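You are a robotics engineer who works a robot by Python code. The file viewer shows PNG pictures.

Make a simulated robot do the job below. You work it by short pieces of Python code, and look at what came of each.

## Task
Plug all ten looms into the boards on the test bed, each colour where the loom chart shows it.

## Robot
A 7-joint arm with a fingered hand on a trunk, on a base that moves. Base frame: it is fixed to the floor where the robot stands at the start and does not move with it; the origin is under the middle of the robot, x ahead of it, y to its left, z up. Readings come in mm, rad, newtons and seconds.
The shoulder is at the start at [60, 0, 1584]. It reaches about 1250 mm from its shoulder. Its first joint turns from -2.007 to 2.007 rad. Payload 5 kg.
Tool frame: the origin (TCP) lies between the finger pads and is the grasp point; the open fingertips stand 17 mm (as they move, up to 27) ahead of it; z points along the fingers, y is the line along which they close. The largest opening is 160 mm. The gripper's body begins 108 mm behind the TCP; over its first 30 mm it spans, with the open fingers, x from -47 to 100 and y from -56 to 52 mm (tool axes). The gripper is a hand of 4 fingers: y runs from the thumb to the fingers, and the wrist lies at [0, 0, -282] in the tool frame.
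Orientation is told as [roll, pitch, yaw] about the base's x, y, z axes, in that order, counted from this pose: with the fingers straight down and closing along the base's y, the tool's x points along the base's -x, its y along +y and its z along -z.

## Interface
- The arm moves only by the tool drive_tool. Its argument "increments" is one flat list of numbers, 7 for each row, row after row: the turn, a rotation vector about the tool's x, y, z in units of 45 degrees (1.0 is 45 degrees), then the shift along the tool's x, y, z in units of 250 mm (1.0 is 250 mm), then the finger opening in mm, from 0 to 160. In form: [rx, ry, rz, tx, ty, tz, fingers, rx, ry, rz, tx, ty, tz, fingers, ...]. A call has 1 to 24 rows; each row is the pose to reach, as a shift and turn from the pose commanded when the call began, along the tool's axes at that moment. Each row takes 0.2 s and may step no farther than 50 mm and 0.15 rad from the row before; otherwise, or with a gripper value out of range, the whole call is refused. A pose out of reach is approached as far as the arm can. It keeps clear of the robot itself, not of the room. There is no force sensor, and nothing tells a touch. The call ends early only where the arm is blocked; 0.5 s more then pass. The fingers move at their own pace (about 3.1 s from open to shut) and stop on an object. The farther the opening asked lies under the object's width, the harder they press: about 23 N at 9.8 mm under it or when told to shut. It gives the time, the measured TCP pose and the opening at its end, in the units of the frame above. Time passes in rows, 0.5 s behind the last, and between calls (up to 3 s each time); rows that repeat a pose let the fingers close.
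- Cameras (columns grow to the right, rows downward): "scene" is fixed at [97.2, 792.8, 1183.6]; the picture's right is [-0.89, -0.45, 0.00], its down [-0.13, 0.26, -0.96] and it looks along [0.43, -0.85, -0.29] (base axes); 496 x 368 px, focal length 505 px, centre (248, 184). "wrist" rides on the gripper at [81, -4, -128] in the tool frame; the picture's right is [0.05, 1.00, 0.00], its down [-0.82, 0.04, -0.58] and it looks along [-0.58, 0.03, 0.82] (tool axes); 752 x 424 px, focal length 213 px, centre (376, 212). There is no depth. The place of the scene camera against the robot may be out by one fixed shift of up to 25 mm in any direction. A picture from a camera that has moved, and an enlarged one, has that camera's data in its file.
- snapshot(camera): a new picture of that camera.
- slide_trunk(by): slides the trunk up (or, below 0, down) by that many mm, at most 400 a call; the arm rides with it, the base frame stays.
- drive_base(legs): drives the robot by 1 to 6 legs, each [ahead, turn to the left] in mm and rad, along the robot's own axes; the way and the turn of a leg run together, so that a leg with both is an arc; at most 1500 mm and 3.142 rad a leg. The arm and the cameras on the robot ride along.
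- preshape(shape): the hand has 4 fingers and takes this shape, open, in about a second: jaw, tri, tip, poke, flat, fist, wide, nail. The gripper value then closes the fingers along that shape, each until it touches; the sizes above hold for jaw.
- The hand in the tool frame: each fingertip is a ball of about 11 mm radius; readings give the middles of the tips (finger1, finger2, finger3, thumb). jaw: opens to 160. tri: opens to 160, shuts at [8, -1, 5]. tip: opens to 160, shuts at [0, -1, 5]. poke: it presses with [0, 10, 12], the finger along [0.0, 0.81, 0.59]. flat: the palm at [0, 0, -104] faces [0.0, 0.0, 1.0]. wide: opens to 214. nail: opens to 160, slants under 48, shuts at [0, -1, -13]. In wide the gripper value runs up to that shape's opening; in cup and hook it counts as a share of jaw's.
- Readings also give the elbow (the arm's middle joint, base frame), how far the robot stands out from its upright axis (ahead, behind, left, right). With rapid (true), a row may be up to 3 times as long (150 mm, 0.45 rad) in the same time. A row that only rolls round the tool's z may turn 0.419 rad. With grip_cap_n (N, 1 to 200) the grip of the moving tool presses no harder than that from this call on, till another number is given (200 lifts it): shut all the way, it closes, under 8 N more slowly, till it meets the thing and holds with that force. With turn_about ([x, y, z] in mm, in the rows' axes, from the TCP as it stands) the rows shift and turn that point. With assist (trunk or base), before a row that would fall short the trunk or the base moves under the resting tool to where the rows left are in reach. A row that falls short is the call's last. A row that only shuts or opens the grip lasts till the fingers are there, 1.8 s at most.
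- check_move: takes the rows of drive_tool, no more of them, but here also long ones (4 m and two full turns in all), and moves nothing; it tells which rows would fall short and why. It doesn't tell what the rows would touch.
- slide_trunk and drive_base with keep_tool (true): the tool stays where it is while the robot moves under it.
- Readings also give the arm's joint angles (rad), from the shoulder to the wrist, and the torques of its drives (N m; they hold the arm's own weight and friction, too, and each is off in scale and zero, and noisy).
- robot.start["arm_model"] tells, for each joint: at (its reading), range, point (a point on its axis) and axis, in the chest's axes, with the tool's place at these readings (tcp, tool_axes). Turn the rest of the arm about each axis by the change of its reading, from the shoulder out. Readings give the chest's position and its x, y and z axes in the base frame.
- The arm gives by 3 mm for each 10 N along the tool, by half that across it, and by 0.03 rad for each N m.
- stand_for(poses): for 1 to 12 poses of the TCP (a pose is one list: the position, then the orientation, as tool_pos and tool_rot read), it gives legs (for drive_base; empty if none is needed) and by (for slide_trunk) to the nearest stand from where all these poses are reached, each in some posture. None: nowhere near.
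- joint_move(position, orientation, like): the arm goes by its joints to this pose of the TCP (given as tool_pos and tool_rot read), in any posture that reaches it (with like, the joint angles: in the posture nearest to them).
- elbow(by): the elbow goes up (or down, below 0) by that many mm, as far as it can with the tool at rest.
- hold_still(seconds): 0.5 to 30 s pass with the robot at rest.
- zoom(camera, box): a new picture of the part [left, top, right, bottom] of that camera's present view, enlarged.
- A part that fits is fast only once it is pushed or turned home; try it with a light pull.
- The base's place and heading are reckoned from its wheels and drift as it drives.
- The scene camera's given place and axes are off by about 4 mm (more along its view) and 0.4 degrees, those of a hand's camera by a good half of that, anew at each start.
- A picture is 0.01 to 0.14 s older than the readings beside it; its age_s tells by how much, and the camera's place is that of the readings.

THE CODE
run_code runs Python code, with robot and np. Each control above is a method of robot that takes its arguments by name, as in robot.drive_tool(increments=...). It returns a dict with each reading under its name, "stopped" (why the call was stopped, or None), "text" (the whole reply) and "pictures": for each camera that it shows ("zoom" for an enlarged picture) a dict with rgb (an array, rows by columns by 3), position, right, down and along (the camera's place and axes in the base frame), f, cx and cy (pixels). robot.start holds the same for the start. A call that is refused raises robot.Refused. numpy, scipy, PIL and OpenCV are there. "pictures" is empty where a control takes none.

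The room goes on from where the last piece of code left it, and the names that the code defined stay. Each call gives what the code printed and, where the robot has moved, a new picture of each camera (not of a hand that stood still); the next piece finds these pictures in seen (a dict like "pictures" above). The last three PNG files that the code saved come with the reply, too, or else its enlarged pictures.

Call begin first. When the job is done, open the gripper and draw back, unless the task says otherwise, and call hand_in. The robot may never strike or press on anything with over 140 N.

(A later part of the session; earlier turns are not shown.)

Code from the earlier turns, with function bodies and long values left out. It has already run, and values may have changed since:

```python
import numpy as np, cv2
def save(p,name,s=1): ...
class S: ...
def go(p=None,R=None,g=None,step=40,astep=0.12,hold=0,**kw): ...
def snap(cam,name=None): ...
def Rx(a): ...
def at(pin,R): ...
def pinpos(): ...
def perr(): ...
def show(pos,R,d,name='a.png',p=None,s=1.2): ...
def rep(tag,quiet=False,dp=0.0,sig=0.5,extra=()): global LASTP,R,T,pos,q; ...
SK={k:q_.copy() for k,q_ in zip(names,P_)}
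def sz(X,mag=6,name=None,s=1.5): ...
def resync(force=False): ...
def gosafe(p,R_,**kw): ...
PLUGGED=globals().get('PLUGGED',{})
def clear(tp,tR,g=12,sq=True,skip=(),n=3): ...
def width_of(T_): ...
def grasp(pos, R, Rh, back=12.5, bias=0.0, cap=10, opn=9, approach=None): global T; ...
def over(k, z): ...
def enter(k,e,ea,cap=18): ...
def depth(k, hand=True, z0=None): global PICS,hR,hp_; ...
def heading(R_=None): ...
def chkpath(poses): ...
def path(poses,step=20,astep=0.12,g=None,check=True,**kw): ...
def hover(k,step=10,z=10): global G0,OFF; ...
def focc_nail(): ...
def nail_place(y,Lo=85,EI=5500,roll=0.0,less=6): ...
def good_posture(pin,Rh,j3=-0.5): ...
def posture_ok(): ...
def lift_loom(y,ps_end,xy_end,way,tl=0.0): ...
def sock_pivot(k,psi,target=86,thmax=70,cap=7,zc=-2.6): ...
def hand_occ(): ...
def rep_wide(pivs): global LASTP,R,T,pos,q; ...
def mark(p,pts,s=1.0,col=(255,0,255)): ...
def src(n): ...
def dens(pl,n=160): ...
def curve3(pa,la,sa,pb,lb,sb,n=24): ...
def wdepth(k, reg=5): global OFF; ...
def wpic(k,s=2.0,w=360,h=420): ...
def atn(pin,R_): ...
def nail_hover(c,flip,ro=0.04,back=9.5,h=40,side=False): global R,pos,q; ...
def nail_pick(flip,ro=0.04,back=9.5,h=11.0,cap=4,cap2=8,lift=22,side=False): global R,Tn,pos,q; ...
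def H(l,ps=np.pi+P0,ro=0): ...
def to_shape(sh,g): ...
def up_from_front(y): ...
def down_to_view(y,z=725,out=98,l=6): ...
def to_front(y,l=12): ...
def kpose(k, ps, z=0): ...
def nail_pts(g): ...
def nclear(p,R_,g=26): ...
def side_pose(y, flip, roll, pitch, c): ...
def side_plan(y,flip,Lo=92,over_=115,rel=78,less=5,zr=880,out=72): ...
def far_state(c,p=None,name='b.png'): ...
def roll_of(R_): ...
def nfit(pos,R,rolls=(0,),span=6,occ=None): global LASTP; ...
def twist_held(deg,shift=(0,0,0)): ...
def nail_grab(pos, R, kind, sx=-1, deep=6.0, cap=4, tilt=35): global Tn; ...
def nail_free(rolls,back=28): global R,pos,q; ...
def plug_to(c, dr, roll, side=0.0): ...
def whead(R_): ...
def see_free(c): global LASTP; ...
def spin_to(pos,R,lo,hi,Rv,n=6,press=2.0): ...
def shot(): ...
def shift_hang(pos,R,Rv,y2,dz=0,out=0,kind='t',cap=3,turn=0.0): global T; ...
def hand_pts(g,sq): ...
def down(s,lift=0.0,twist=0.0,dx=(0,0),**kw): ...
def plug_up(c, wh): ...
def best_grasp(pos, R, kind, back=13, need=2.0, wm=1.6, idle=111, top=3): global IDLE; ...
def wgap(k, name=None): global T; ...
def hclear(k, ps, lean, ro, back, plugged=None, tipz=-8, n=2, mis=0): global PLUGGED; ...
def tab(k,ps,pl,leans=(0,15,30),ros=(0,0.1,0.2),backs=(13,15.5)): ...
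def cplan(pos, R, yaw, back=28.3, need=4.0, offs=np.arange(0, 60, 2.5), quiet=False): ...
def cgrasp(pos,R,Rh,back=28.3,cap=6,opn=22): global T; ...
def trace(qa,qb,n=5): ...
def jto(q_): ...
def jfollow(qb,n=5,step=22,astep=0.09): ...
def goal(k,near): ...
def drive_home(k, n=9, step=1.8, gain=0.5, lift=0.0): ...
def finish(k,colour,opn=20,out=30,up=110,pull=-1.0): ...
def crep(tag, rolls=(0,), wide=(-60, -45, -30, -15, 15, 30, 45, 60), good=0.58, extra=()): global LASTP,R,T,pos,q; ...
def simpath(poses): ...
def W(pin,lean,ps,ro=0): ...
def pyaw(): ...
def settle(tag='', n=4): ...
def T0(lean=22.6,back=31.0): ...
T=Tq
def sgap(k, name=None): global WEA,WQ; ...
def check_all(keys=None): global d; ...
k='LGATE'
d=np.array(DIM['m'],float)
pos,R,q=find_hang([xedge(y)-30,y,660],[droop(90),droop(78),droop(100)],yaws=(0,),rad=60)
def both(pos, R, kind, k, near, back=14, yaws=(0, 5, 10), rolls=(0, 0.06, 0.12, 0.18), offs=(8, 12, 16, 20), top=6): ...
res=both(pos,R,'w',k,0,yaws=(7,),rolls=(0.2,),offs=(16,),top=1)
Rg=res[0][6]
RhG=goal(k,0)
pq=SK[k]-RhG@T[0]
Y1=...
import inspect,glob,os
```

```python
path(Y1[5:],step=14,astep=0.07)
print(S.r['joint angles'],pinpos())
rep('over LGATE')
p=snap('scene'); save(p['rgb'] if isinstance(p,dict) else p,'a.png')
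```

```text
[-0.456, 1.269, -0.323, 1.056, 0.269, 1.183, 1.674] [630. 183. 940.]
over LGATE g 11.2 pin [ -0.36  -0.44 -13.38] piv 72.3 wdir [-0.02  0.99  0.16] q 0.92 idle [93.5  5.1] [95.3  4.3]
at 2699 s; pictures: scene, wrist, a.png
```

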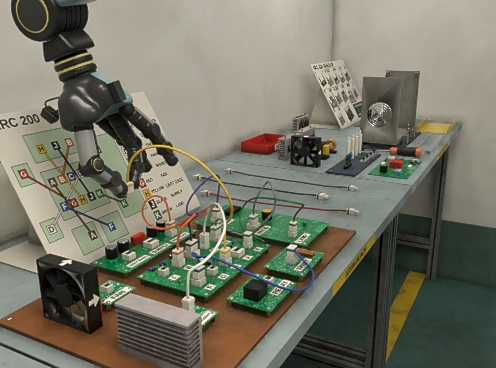

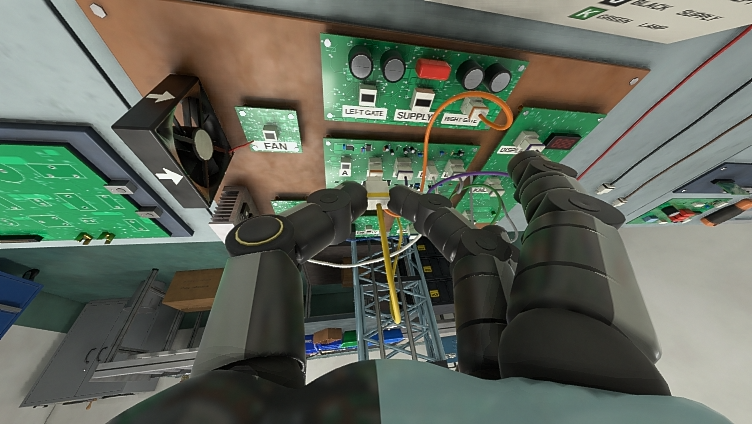

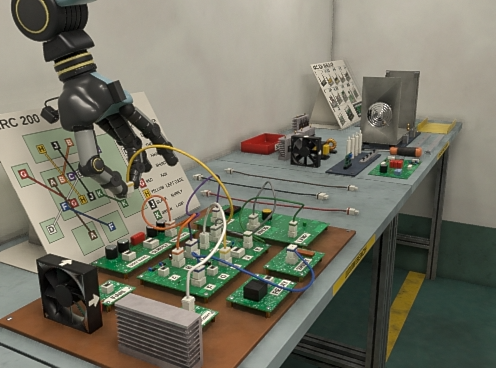

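```python
RhG=goal(k,0); print(RhG if RhG is not None else '')
p,Rh=over(k,45); print(p,np.degrees(heading(Rh)),clear(p,Rh,width_of(T)-3,True,skip=(k,)))
gosafe(p,Rh,step=10,astep=0.06,quiet=True); rep('45')
print(np.array(S.r['fingertips'])@S.R.T+S.pos)
z=sz([640,110,860],3); save(z['rgb'],'a.png')
```

```text
heading 2 z [-0.3  -0.14 -0.94] [(-2.3, 'idle+30', 'cap3'), (7.6, 'thnail', 'gates'), (9.2, 'th', 'cap1')]
[[ 0.95  0.03 -0.3 ]
 [-0.02 -0.99 -0.14]
 [-0.3   0.14 -0.94]]
[643.06 181.92 883.41] 1.643352915455654 [(35.8, 'cam', 'chart'), (45.1, 'thnail', 'cap1'), (49.7, 'f2nail', 'cap2')]
45 g 11.2 pin [ -0.37  -0.42 -13.39] piv 72.3 wdir [-0.02  0.99  0.15] q 0.95 idle [93.5  5.1] [95.3  4.3]
[[670.39  89.75 880.09]
 [639.21 167.27 877.58]
 [613.88  89.12 899.12]
 [639.04 200.16 875.15]]
at 2701 s; pictures: scene, wrist, a.png
```

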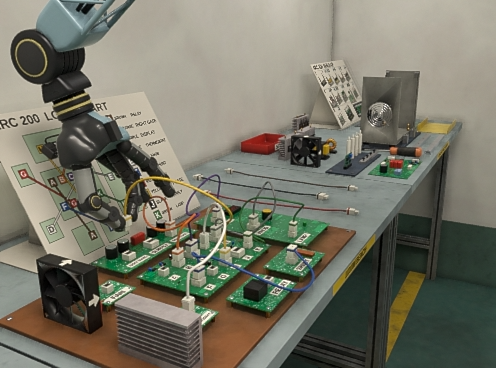

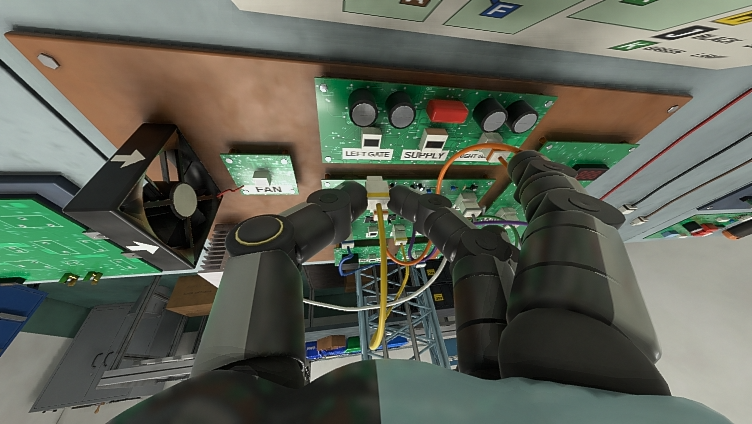

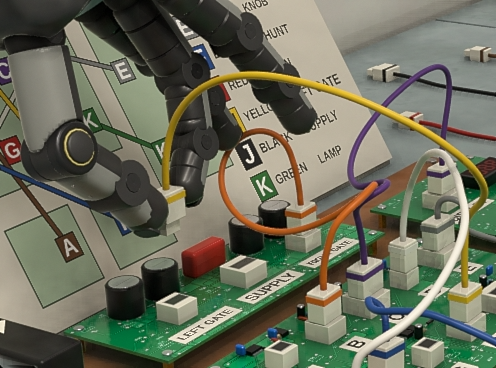

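```python
p,Rh=over(k,20)
gosafe(p,Rh,step=5,astep=0.06,quiet=True); rep('20')
print(np.array(S.r['fingertips'])@S.R.T+S.pos)
z=sz([640,110,850],4); save(z['rgb'],'a.png')
```

```text
20 g 11.1 pin [ -0.44  -0.32 -13.34] piv 72.4 wdir [-0.02  0.99  0.15] q 0.94 idle [93.7  4.6] [95.3  4.3]
[[672.03  89.52 855.85]
 [640.3  167.14 853.6 ]
 [615.21  88.85 874.86]
 [640.08 200.06 851.36]]
at 2703 s; pictures: scene, wrist, a.png
```

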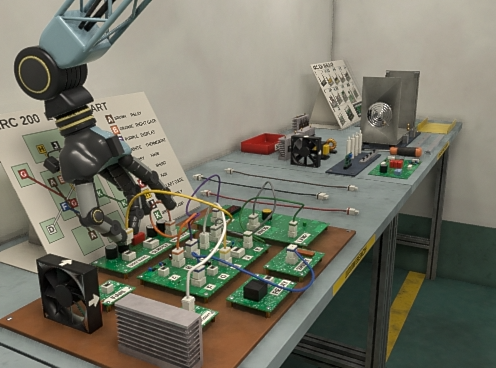

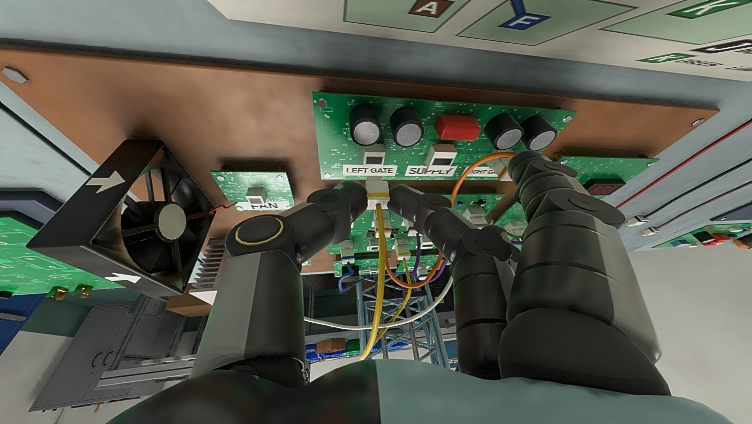

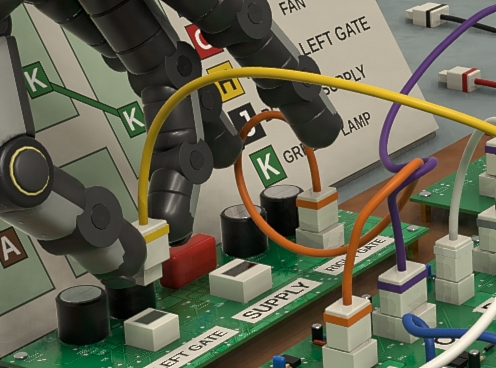

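```python
e,ea=hover(k,step=4); print(e,ea)
e,ea=enter(k,e,ea,cap=15); print(e,ea,S.g)
z=sz([640,130,840],4); save(z['rgb'],'a.png')
print(np.array(S.r['fingertips'])@S.R.T+S.pos)
```

```text
clear when home [(-3.0, 'idle+30', 'cap3'), (7.7, 'thnail', 'gates'), (9.3, 'th', 'cap1')]
 tip [-1.5   2.46  9.45] ang [-0.   0.1  0. ] q 0.90 reg 39 27 dq 1.55 pin [ -0.41  -0.31 -13.36] piv 73 OFF [ 1.34 -2.51  0.53] g 11.1
 tip [-0.33  0.74  3.91] ang [-0.2 -0.1  0.3] q 0.93 reg 21 21 dq 1.85 pin [ -0.49  -0.2  -13.29] piv 72 OFF [ 1.75 -3.24  1.19] g 11.1
[-0.33  0.74  3.91] [-0.   -0.    0.01]
 tip [-0.69 -0.93  1.46] ang [-0.2 -0.2 -0. ] q 0.90 reg 21 15 dq 1.79 pin [ -0.43  -0.15 -13.25] piv 72 OFF [ 2.47 -2.35  1.27] g 11.1
[-0.69 -0.93  1.46] [-0. -0. -0.] 11.1
[[672.37  85.44 839.91]
 [641.25 163.95 836.96]
 [615.49  85.65 857.4 ]
 [641.26 196.88 835.  ]]
at 2705 s; pictures: scene, wrist, a.png
```

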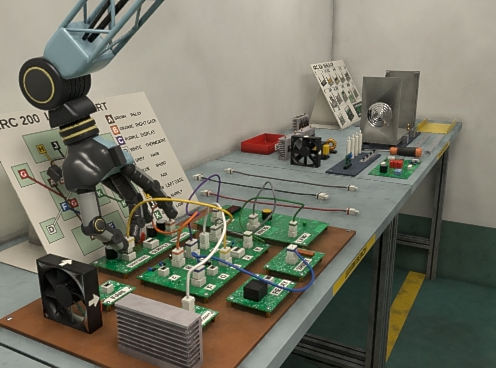

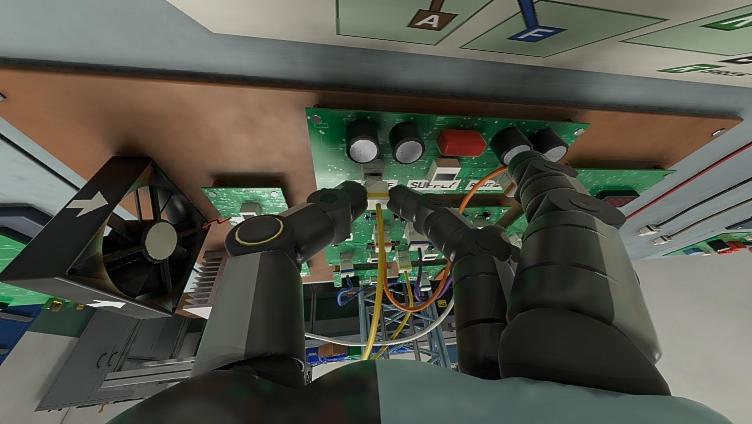

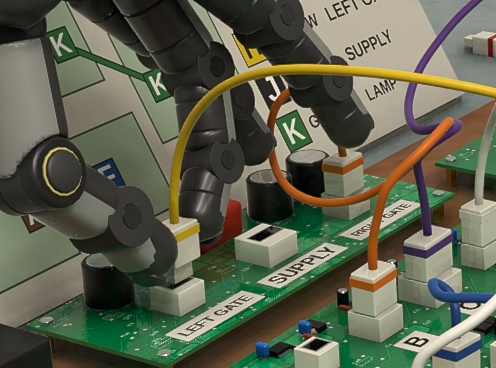

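```python
G0=perr()[0]
down(3.5,dx=(0.3,0.4)); wgap(k)
down(1.8); wgap(k,'a.png')
```

```text
tip -0.8 cc 0.17 q 0.90 ang [-0.4 -0.6  0.3] pin [ -0.44  -0.21 -13.14] give [-0.59  0.51  0.3 ] g 11.2
  tip -1.8 cc 0.13 q 0.89 ang [-1.   1.9  0. ] pin [ -0.53  -0.23 -12.87] give [ 1.   -0.21  1.1 ] g 11.2
at 2706 s; pictures: scene, wrist, a.png
```

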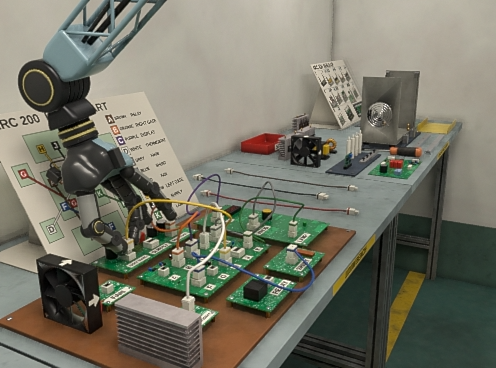

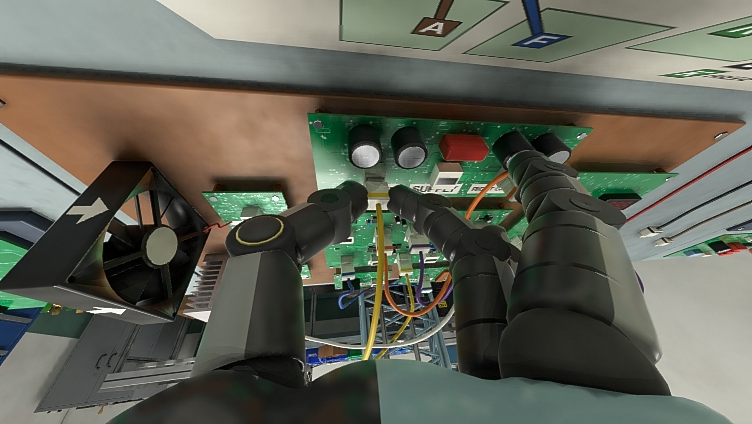

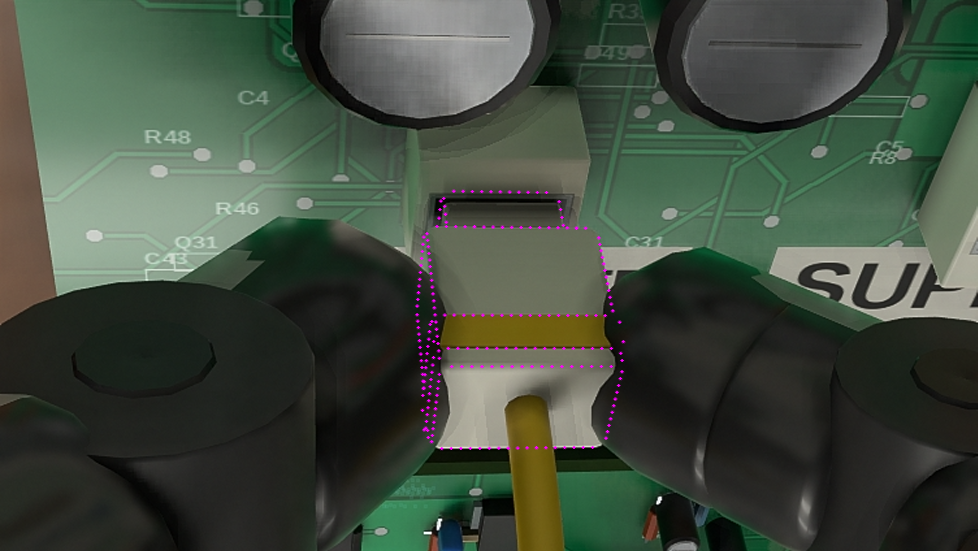

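```python
down(1.8,lift=0.035,dx=(-0.4,-0.2)); wgap(k)
z=drive_home(k,lift=0.035); print(z)
print(np.array(S.r['fingertips'])@S.R.T+S.pos)
z=sz([640,130,830],4); save(z['rgb'],'b.png')
```

```text
tip -2.3 cc 0.14 q 0.90 ang [-2.7  2.4  0.5] pin [ -0.59  -0.16 -12.69] give [0.92 0.62 3.03] g 11.1
  tip -3.4 cc 0.12 q 0.95 ang [-4.1  3.5  0.6] pin [ -0.59  -0.07 -12.43] give [1.43 1.55 3.16] g 11.2
  tip -3.7 cc 0.12 q 0.96 ang [-4.1  1.9  0.7] pin [ -0.61  -0.17 -12.31] give [2.22 0.94 4.37] g 11.3
  tip -7.0 cc 0.10 q 0.81 ang [-4.5  0.6  0.6] pin [ -0.66  -0.27 -12.33] give [0.04 1.56 2.96] g 11.3
  tip -7.8 cc 0.10 q 0.76 ang [-3.8  1.   0. ] pin [ -0.73  -0.26 -12.15] give [1.05 1.54 2.96] g 11.3
  tip -8.0 cc 0.09 q 0.80 ang [-2.6  1.4 -0. ] pin [ -0.63  -0.5  -11.69] give [1.25 0.84 4.26] g 11.1
-8.04985662766353
[[673.49  86.98 834.15]
 [642.4  165.15 826.12]
 [616.61  88.35 851.58]
 [642.88 197.63 821.18]]
at 2710 s; pictures: scene, wrist, a.png, b.png
```

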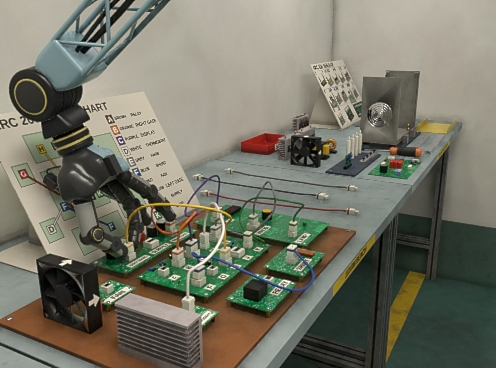

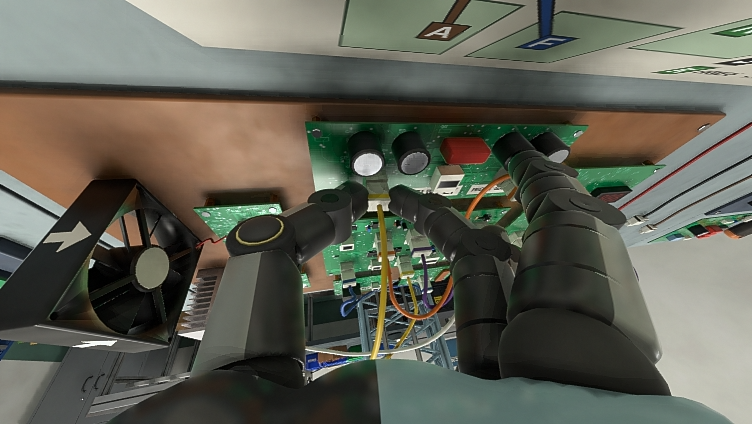

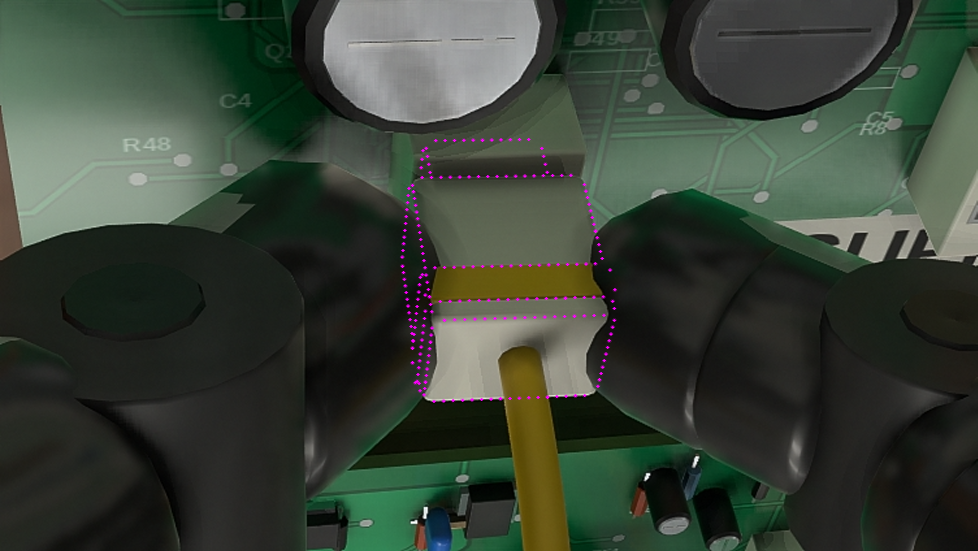

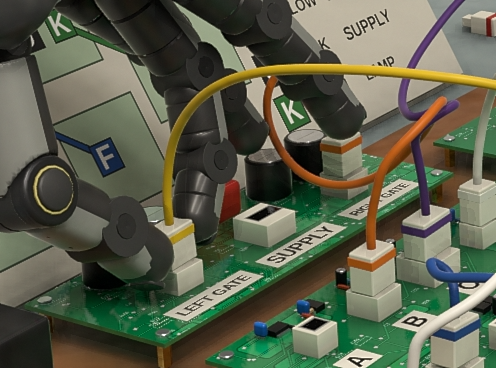

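```python
down(1.8,dx=(-0.3,-0.4)); wgap(k); print(depth(k))
g0=(perr()[0]-G0)[2]
go(S.cp+[0,0,min(9,g0+1)],step=1.5,quiet=True,contact=True); z=wgap(k)
go(S.cp+[0,0,1.2],step=1.5,quiet=True,contact=True); z=wgap(k); print(depth(k))
down(5.5); wgap(k); down(1.8); wgap(k,'a.png'); print(depth(k))
```

```text
tip -8.3 cc 0.10 q 0.83 ang [-1.1  0.8  0.1] pin [ -0.67  -0.69 -11.48] give [1.26 1.03 5.56] g 11.5
(np.float64(-8.75), np.float64(1.99))
  tip -8.4 cc 0.11 q 0.94 ang [-0.  -0.3 -0.7] pin [ -1.07  -0.31 -12.16] give [1.36 1.53 0.3 ] g 10.9
  tip -8.4 cc 0.10 q 0.96 ang [-0.3 -0.4 -0.7] pin [ -1.11  -0.31 -12.37] give [ 1.26  1.53 -0.7 ] g 10.9
(np.float64(-8.25), np.float64(2.28))
  tip -8.4 cc 0.10 q 0.85 ang [-0.6  0.4 -0.2] pin [ -0.64  -0.62 -11.68] give [1.27 2.13 3.2 ] g 11.5
  tip -8.4 cc 0.09 q 0.83 ang [-0.6  0.8 -0.3] pin [ -0.66  -0.71 -11.41] give [1.37 2.23 4.8 ] g 11.6
(np.float64(-9.0), np.float64(1.99))
at 2715 s; pictures: scene, wrist, a.png
```

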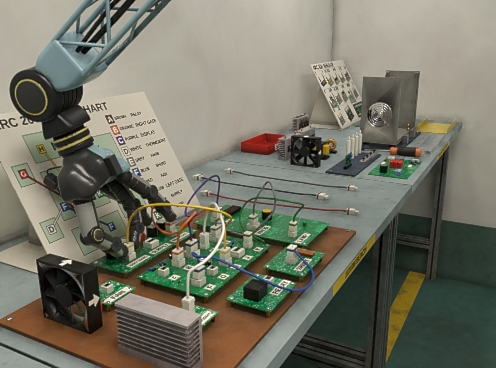

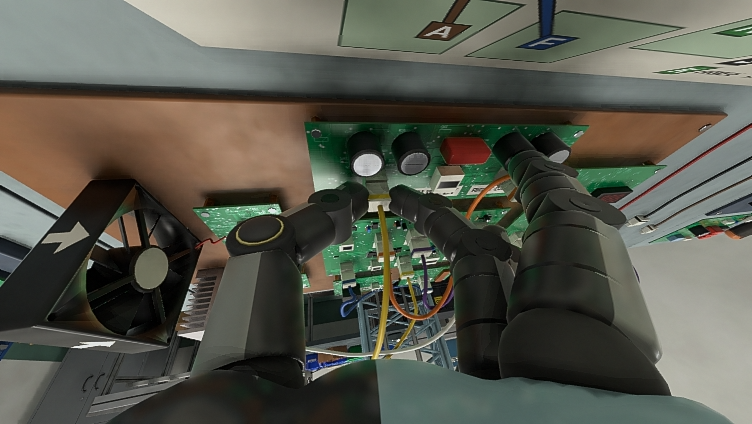

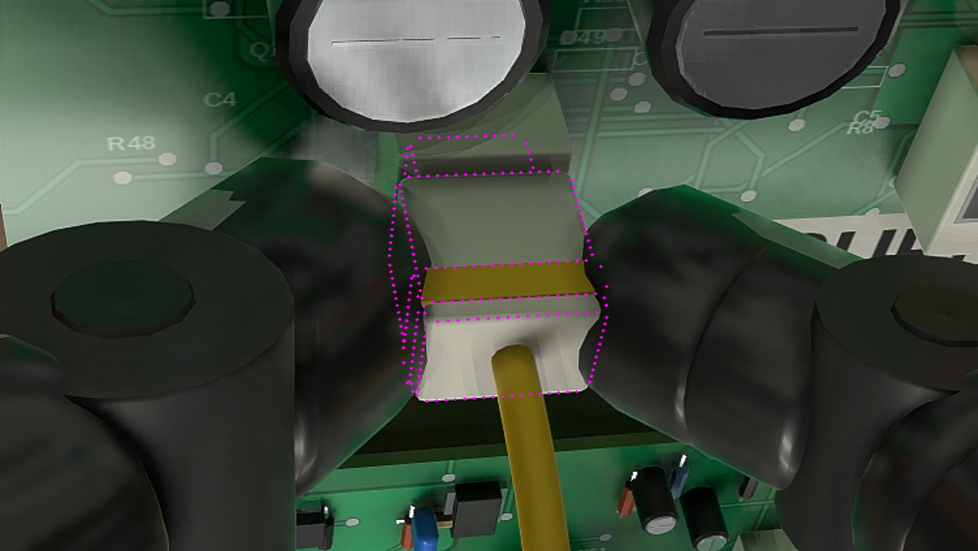

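```python
go(S.cp+[0,0,max(0,(perr()[0]-G0)[2]-1)],step=1.5,quiet=True,contact=True)
go(g=22,hold=4,quiet=True,contact=True); PLUGGED[k]='yellow'; resync()
print(S.g,np.array(S.r['fingertips'])@S.R.T+S.pos)
z=sz([640,110,850],4); save(z['rgb'],'a.png')
```

```text
resync [-3.51  1.14 -1.92] [ 5.76  0.33 -3.04]
23.2 [[676.19  59.54 853.82]
 [639.88 157.33 823.92]
 [618.85  62.52 872.58]
 [639.17 202.39 816.27]]
at 2717 s; pictures: scene, wrist, a.png
```

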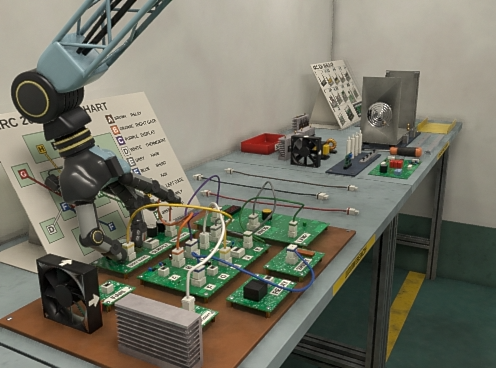

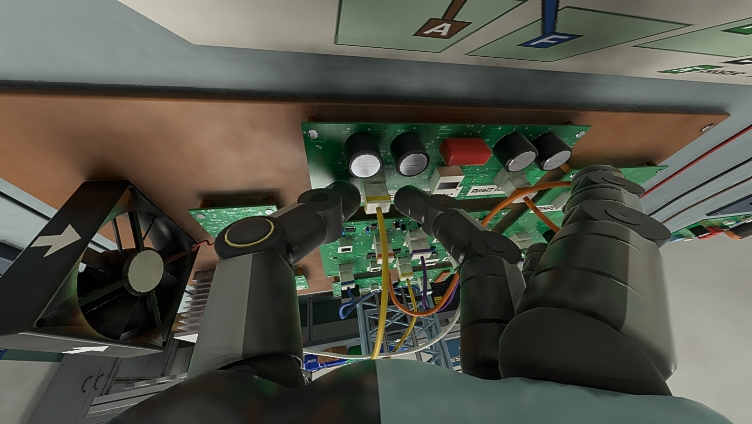

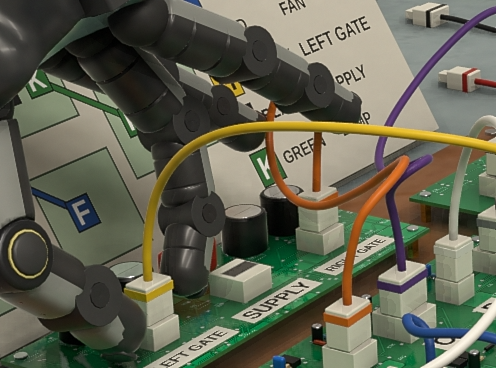

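```python
go(S.cp+[0,0,25],step=5,quiet=True)
z=sz([640,110,860],4); save(z['rgb'],'a.png')
```

```text
at 2719 s; pictures: scene, wrist, a.png
```

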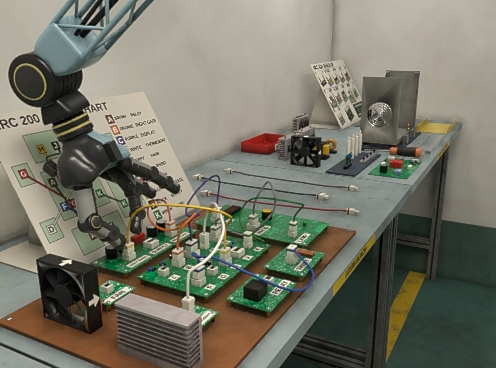

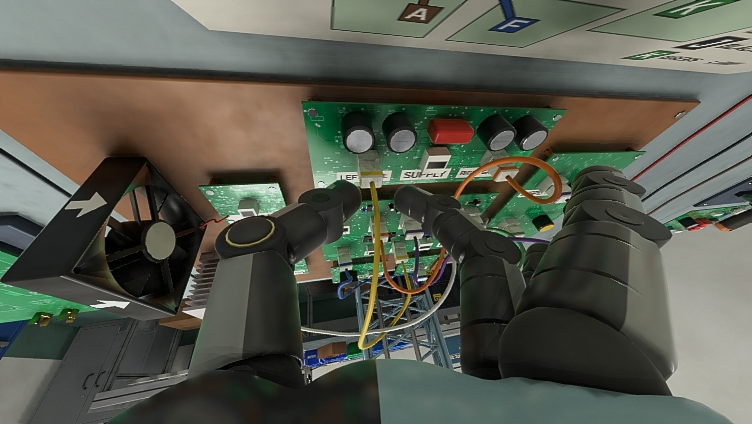

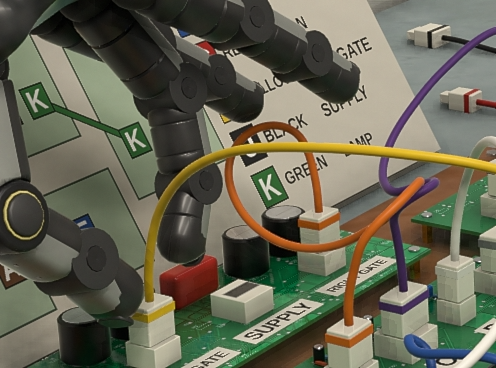

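```python
gosafe(S.cp+[5,0,50],S.cR,step=10,quiet=True)
gosafe(S.cp+[0,0,110],S.cR,step=15,quiet=True)
check_all()
z=sz([560,130,850],2.5); save(z['rgb'],'a.png'); print(S.r['joint angles'])
```

```text
{'SHUNT': (-8.75, 1.91), 'F': (-7.0, 1.61), 'E': (-8.0, 2.08), 'KNOB': (-8.5, 2.26), 'LAMP': (-8.25, 1.8), 'C': (-8.5, 2.29), 'DISPLAY': (-8.25, 1.57), 'B': (-8.75, 2.11), 'RGATE': (-8.5, 1.61), 'THERMO': (-8.75, 2.01), 'D': (-8.75, 1.68), 'H': (-8.75, 1.87), 'K': (-8.5, 2.05), 'LGATE': (-9.0, 2.06)}
[-0.461, 1.229, -0.356, 0.986, 0.232, 1.321, 1.723]
at 2722 s; pictures: scene, wrist, a.png
```

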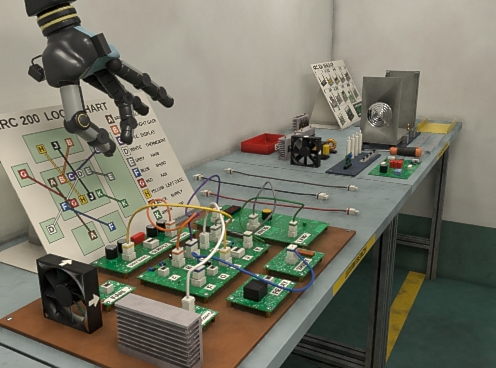

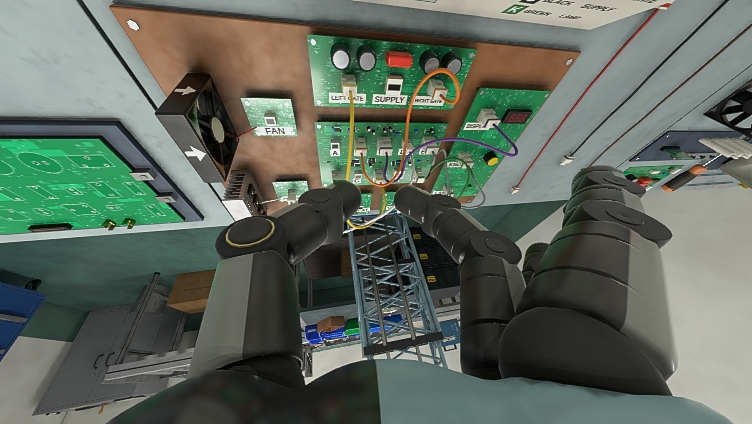

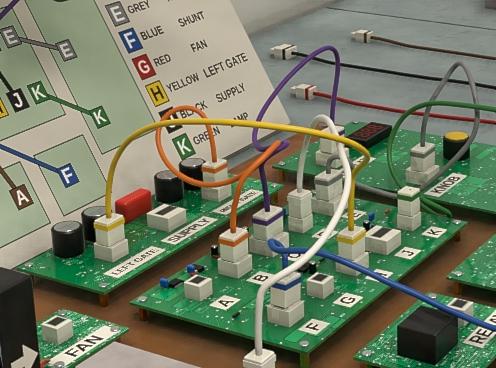

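```python
for n in ['nail_hover','nail_pick','nail_place','nfit','to_shape','find_flat','atn','good_posture','to_front','swing','find_hang','plan_grasp','grasp','refit','blob','held','align','gosafe','clear','hand_pts','depth','show','wz','sz','curve3','up_from_front','down_to_view','lift_loom','RA']:
    try:
        s_=src(n)
        if s_: print(s_)
    except Exception as e: print(n,e)
```

```text
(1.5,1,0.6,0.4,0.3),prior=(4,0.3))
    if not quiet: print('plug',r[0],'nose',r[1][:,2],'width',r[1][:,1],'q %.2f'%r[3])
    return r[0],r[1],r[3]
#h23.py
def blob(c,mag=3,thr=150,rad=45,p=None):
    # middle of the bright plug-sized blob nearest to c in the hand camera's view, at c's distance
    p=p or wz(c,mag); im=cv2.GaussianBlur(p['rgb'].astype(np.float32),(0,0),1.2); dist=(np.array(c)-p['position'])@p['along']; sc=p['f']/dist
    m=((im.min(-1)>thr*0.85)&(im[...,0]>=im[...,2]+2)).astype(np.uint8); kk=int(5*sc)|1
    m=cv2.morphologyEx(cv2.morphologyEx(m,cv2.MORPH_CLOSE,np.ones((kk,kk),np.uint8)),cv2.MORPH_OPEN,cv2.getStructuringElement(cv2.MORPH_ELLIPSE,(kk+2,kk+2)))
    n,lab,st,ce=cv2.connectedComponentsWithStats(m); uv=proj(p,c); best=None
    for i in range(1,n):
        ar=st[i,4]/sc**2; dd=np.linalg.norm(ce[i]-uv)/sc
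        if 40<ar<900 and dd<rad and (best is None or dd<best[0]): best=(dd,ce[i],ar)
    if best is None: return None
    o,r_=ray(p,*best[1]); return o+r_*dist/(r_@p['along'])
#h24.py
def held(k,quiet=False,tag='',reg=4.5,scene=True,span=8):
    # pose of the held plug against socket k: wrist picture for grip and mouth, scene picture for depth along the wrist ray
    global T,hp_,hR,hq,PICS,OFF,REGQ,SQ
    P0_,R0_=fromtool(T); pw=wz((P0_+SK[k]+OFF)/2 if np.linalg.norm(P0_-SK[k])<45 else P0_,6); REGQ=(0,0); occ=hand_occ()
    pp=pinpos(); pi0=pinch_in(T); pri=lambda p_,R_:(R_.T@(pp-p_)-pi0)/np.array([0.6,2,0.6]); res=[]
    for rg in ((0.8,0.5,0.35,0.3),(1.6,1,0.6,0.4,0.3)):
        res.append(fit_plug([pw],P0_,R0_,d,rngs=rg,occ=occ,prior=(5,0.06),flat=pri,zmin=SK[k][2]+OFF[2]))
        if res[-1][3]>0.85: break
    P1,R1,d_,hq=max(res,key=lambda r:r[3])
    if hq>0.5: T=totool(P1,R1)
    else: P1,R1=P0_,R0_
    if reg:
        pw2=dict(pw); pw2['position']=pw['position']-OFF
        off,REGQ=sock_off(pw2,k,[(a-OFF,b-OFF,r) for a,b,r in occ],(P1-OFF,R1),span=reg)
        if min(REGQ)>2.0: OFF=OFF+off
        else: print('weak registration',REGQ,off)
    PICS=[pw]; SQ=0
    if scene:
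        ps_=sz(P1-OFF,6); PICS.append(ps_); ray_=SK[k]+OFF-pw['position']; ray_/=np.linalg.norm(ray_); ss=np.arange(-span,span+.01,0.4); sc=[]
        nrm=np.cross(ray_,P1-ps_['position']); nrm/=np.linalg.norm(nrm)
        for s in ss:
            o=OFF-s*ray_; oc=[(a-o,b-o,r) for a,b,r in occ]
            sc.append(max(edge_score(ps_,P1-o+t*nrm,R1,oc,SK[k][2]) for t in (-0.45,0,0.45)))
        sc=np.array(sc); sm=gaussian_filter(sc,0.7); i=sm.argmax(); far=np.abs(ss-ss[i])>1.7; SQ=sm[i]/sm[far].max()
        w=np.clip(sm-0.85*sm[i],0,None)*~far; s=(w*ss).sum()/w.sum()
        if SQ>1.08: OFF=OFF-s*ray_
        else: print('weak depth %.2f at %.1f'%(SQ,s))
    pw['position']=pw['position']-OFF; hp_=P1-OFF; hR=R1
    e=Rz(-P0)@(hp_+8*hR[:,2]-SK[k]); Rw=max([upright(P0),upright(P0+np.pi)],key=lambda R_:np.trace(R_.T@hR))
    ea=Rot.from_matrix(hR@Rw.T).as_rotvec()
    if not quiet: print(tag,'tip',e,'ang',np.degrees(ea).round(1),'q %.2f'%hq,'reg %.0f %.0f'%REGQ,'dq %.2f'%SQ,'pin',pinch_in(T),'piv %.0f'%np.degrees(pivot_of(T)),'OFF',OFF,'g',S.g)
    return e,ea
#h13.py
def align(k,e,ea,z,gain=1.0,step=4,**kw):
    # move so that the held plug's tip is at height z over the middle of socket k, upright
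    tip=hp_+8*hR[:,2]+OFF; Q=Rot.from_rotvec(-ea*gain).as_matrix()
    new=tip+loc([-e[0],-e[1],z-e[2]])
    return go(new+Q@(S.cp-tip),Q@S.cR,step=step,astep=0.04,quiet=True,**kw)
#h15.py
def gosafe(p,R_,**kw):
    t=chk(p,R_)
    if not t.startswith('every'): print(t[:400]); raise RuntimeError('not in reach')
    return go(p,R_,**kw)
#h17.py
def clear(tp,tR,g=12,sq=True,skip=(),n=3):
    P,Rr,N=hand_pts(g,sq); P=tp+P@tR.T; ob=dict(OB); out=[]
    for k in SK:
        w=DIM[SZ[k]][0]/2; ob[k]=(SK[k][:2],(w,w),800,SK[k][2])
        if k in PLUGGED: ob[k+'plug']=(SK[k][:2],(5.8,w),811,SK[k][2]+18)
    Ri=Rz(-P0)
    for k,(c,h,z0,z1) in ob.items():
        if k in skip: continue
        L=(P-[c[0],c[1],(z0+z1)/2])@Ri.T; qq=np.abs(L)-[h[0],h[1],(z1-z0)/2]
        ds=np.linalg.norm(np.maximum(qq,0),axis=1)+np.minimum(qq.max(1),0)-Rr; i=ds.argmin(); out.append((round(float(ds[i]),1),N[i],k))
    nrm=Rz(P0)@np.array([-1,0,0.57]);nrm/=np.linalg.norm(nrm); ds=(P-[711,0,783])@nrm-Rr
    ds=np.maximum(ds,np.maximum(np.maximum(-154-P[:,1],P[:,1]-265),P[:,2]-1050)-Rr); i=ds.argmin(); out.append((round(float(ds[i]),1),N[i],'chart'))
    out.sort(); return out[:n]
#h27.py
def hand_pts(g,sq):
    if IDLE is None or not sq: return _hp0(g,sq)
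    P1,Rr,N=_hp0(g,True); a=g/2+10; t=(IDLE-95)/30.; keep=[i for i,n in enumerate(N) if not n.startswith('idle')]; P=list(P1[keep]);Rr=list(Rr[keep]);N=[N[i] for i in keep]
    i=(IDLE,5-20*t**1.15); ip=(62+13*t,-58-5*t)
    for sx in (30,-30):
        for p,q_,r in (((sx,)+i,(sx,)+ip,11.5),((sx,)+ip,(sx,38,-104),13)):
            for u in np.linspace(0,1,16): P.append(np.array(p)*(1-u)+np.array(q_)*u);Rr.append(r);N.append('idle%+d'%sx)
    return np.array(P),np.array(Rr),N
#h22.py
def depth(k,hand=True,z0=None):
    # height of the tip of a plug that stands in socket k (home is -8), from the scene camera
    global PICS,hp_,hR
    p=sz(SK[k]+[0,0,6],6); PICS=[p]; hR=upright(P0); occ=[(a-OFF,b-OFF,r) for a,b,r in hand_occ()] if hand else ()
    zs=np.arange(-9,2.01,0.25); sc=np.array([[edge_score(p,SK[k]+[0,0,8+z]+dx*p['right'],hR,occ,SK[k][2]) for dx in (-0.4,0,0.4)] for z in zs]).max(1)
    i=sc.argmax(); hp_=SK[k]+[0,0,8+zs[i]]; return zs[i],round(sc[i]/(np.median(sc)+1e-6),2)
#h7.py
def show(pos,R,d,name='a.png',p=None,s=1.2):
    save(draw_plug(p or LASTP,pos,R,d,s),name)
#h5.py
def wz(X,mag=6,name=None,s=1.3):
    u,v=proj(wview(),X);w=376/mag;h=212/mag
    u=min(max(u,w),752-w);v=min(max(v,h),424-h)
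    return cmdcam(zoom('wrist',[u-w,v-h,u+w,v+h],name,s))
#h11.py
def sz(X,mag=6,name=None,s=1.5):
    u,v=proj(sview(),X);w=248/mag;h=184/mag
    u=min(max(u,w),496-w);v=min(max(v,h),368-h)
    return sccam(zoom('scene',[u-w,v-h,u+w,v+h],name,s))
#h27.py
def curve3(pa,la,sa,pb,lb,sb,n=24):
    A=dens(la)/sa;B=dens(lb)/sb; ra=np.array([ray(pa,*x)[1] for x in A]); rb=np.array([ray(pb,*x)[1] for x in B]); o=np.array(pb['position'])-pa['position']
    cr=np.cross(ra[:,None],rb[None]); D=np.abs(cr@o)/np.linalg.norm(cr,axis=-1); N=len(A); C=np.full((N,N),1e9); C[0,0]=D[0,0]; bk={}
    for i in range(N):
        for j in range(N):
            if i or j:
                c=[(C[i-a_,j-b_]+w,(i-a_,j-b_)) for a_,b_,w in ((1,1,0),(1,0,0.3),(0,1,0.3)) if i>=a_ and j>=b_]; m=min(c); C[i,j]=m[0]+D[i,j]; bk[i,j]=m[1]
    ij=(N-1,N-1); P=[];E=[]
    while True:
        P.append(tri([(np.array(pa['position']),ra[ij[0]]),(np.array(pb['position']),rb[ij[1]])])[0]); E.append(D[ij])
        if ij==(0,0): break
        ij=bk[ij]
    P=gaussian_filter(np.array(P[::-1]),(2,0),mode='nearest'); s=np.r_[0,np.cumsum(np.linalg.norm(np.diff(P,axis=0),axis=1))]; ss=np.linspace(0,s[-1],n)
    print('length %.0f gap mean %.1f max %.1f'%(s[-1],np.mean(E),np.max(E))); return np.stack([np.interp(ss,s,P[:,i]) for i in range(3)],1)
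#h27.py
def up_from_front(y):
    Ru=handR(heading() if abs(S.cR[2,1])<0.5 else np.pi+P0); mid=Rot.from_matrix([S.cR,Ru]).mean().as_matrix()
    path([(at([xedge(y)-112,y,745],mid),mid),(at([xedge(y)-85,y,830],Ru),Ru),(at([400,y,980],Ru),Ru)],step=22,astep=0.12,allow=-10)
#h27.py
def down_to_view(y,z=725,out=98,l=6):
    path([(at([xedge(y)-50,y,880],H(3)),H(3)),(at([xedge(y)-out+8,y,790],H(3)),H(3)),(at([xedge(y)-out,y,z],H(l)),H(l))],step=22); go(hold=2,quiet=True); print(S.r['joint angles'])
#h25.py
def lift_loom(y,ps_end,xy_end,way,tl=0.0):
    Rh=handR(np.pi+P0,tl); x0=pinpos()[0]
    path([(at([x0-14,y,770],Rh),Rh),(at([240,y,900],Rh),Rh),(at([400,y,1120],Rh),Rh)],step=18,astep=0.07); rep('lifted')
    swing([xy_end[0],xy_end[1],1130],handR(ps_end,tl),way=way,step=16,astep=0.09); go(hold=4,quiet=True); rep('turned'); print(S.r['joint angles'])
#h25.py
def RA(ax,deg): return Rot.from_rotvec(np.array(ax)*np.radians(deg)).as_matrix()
at 2722 s; pictures: none, as the robot has not moved
```

```python
for n in ['nail_hover','nail_pick','nail_place','nfit','to_shape','find_flat','atn','good_posture','to_front','swing']:
    s_=src(n)
    if s_: print(s_)
```

```text
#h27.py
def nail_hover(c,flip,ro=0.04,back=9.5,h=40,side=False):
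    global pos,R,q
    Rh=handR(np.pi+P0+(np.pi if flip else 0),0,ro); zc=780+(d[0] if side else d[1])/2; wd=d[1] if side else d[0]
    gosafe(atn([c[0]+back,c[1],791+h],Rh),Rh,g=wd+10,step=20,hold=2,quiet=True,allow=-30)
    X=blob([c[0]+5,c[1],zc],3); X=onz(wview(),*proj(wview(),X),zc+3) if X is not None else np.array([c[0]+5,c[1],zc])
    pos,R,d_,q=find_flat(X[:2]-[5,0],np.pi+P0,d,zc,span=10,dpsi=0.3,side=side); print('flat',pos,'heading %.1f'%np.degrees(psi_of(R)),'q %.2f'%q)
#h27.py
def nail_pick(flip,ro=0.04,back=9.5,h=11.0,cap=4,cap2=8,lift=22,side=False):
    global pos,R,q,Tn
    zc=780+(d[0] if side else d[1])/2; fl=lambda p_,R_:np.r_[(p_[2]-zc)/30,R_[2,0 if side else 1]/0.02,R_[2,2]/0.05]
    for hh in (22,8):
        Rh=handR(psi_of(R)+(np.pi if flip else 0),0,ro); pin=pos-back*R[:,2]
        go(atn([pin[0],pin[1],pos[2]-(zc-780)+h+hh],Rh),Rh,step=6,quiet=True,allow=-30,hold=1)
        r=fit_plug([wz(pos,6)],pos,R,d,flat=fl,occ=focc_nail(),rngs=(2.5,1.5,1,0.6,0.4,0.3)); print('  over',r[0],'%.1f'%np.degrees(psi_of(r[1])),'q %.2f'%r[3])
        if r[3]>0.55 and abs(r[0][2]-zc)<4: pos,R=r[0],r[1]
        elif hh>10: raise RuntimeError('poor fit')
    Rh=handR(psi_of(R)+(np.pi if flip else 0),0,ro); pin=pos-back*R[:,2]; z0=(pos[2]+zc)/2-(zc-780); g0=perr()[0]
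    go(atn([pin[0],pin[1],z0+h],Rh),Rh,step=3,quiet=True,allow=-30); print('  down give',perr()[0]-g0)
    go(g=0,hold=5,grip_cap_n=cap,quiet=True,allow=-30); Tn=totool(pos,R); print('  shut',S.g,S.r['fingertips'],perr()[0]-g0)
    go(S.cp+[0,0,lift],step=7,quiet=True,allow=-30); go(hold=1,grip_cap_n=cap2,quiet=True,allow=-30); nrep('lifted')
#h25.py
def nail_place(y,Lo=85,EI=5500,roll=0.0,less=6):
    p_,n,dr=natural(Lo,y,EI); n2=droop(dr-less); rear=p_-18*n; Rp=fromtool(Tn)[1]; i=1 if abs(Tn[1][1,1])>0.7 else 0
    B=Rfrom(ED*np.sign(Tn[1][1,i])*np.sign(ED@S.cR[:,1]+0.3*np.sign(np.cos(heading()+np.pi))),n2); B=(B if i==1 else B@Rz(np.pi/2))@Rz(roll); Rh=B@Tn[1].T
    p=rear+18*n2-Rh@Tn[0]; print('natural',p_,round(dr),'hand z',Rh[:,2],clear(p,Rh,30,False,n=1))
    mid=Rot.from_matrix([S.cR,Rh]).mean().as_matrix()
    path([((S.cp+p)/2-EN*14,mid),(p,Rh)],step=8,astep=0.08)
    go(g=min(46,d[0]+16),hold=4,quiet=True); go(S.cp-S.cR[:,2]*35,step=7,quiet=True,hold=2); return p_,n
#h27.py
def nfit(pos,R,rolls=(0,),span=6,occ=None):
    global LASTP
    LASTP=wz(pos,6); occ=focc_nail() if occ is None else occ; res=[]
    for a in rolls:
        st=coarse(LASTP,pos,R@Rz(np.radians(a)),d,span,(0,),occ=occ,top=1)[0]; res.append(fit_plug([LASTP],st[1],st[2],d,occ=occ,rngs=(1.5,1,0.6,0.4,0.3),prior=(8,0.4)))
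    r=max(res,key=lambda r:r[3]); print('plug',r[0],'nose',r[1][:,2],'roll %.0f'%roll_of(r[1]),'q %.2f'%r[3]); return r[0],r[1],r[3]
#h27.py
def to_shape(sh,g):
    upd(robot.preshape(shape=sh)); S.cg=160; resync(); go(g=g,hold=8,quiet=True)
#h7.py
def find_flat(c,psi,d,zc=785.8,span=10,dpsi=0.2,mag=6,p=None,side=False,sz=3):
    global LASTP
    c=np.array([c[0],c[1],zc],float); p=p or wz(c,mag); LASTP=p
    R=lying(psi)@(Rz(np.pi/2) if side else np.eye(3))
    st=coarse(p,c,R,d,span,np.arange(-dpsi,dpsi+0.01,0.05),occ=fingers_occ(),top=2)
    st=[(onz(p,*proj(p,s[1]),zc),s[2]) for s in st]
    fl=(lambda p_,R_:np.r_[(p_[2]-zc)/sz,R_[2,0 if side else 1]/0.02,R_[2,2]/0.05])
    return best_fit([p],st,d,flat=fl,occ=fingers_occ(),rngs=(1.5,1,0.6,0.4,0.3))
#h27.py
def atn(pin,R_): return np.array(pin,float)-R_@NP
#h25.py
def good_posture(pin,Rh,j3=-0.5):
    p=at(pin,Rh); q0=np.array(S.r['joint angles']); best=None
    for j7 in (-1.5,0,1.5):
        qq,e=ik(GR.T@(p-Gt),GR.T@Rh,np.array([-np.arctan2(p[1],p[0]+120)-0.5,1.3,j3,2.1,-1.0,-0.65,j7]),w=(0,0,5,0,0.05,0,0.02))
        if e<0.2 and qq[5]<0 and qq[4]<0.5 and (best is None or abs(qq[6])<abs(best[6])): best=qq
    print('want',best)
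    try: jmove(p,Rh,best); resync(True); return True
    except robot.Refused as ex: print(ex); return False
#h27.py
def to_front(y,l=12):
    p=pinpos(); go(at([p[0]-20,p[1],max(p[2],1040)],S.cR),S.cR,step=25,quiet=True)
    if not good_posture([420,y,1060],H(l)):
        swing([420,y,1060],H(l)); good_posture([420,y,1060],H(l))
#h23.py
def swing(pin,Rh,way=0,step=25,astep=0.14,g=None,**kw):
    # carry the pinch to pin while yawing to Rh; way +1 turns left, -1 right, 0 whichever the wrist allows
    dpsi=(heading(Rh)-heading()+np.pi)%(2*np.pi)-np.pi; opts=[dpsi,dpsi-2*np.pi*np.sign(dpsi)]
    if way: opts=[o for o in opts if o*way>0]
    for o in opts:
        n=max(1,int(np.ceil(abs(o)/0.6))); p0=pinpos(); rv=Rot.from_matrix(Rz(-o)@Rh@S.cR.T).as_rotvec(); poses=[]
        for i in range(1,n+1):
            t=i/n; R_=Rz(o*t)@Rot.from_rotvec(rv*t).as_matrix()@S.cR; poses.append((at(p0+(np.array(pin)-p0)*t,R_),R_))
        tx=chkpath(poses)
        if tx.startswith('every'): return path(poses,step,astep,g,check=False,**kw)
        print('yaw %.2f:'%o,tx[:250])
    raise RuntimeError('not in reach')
at 2722 s; pictures: none, as the robot has not moved
```

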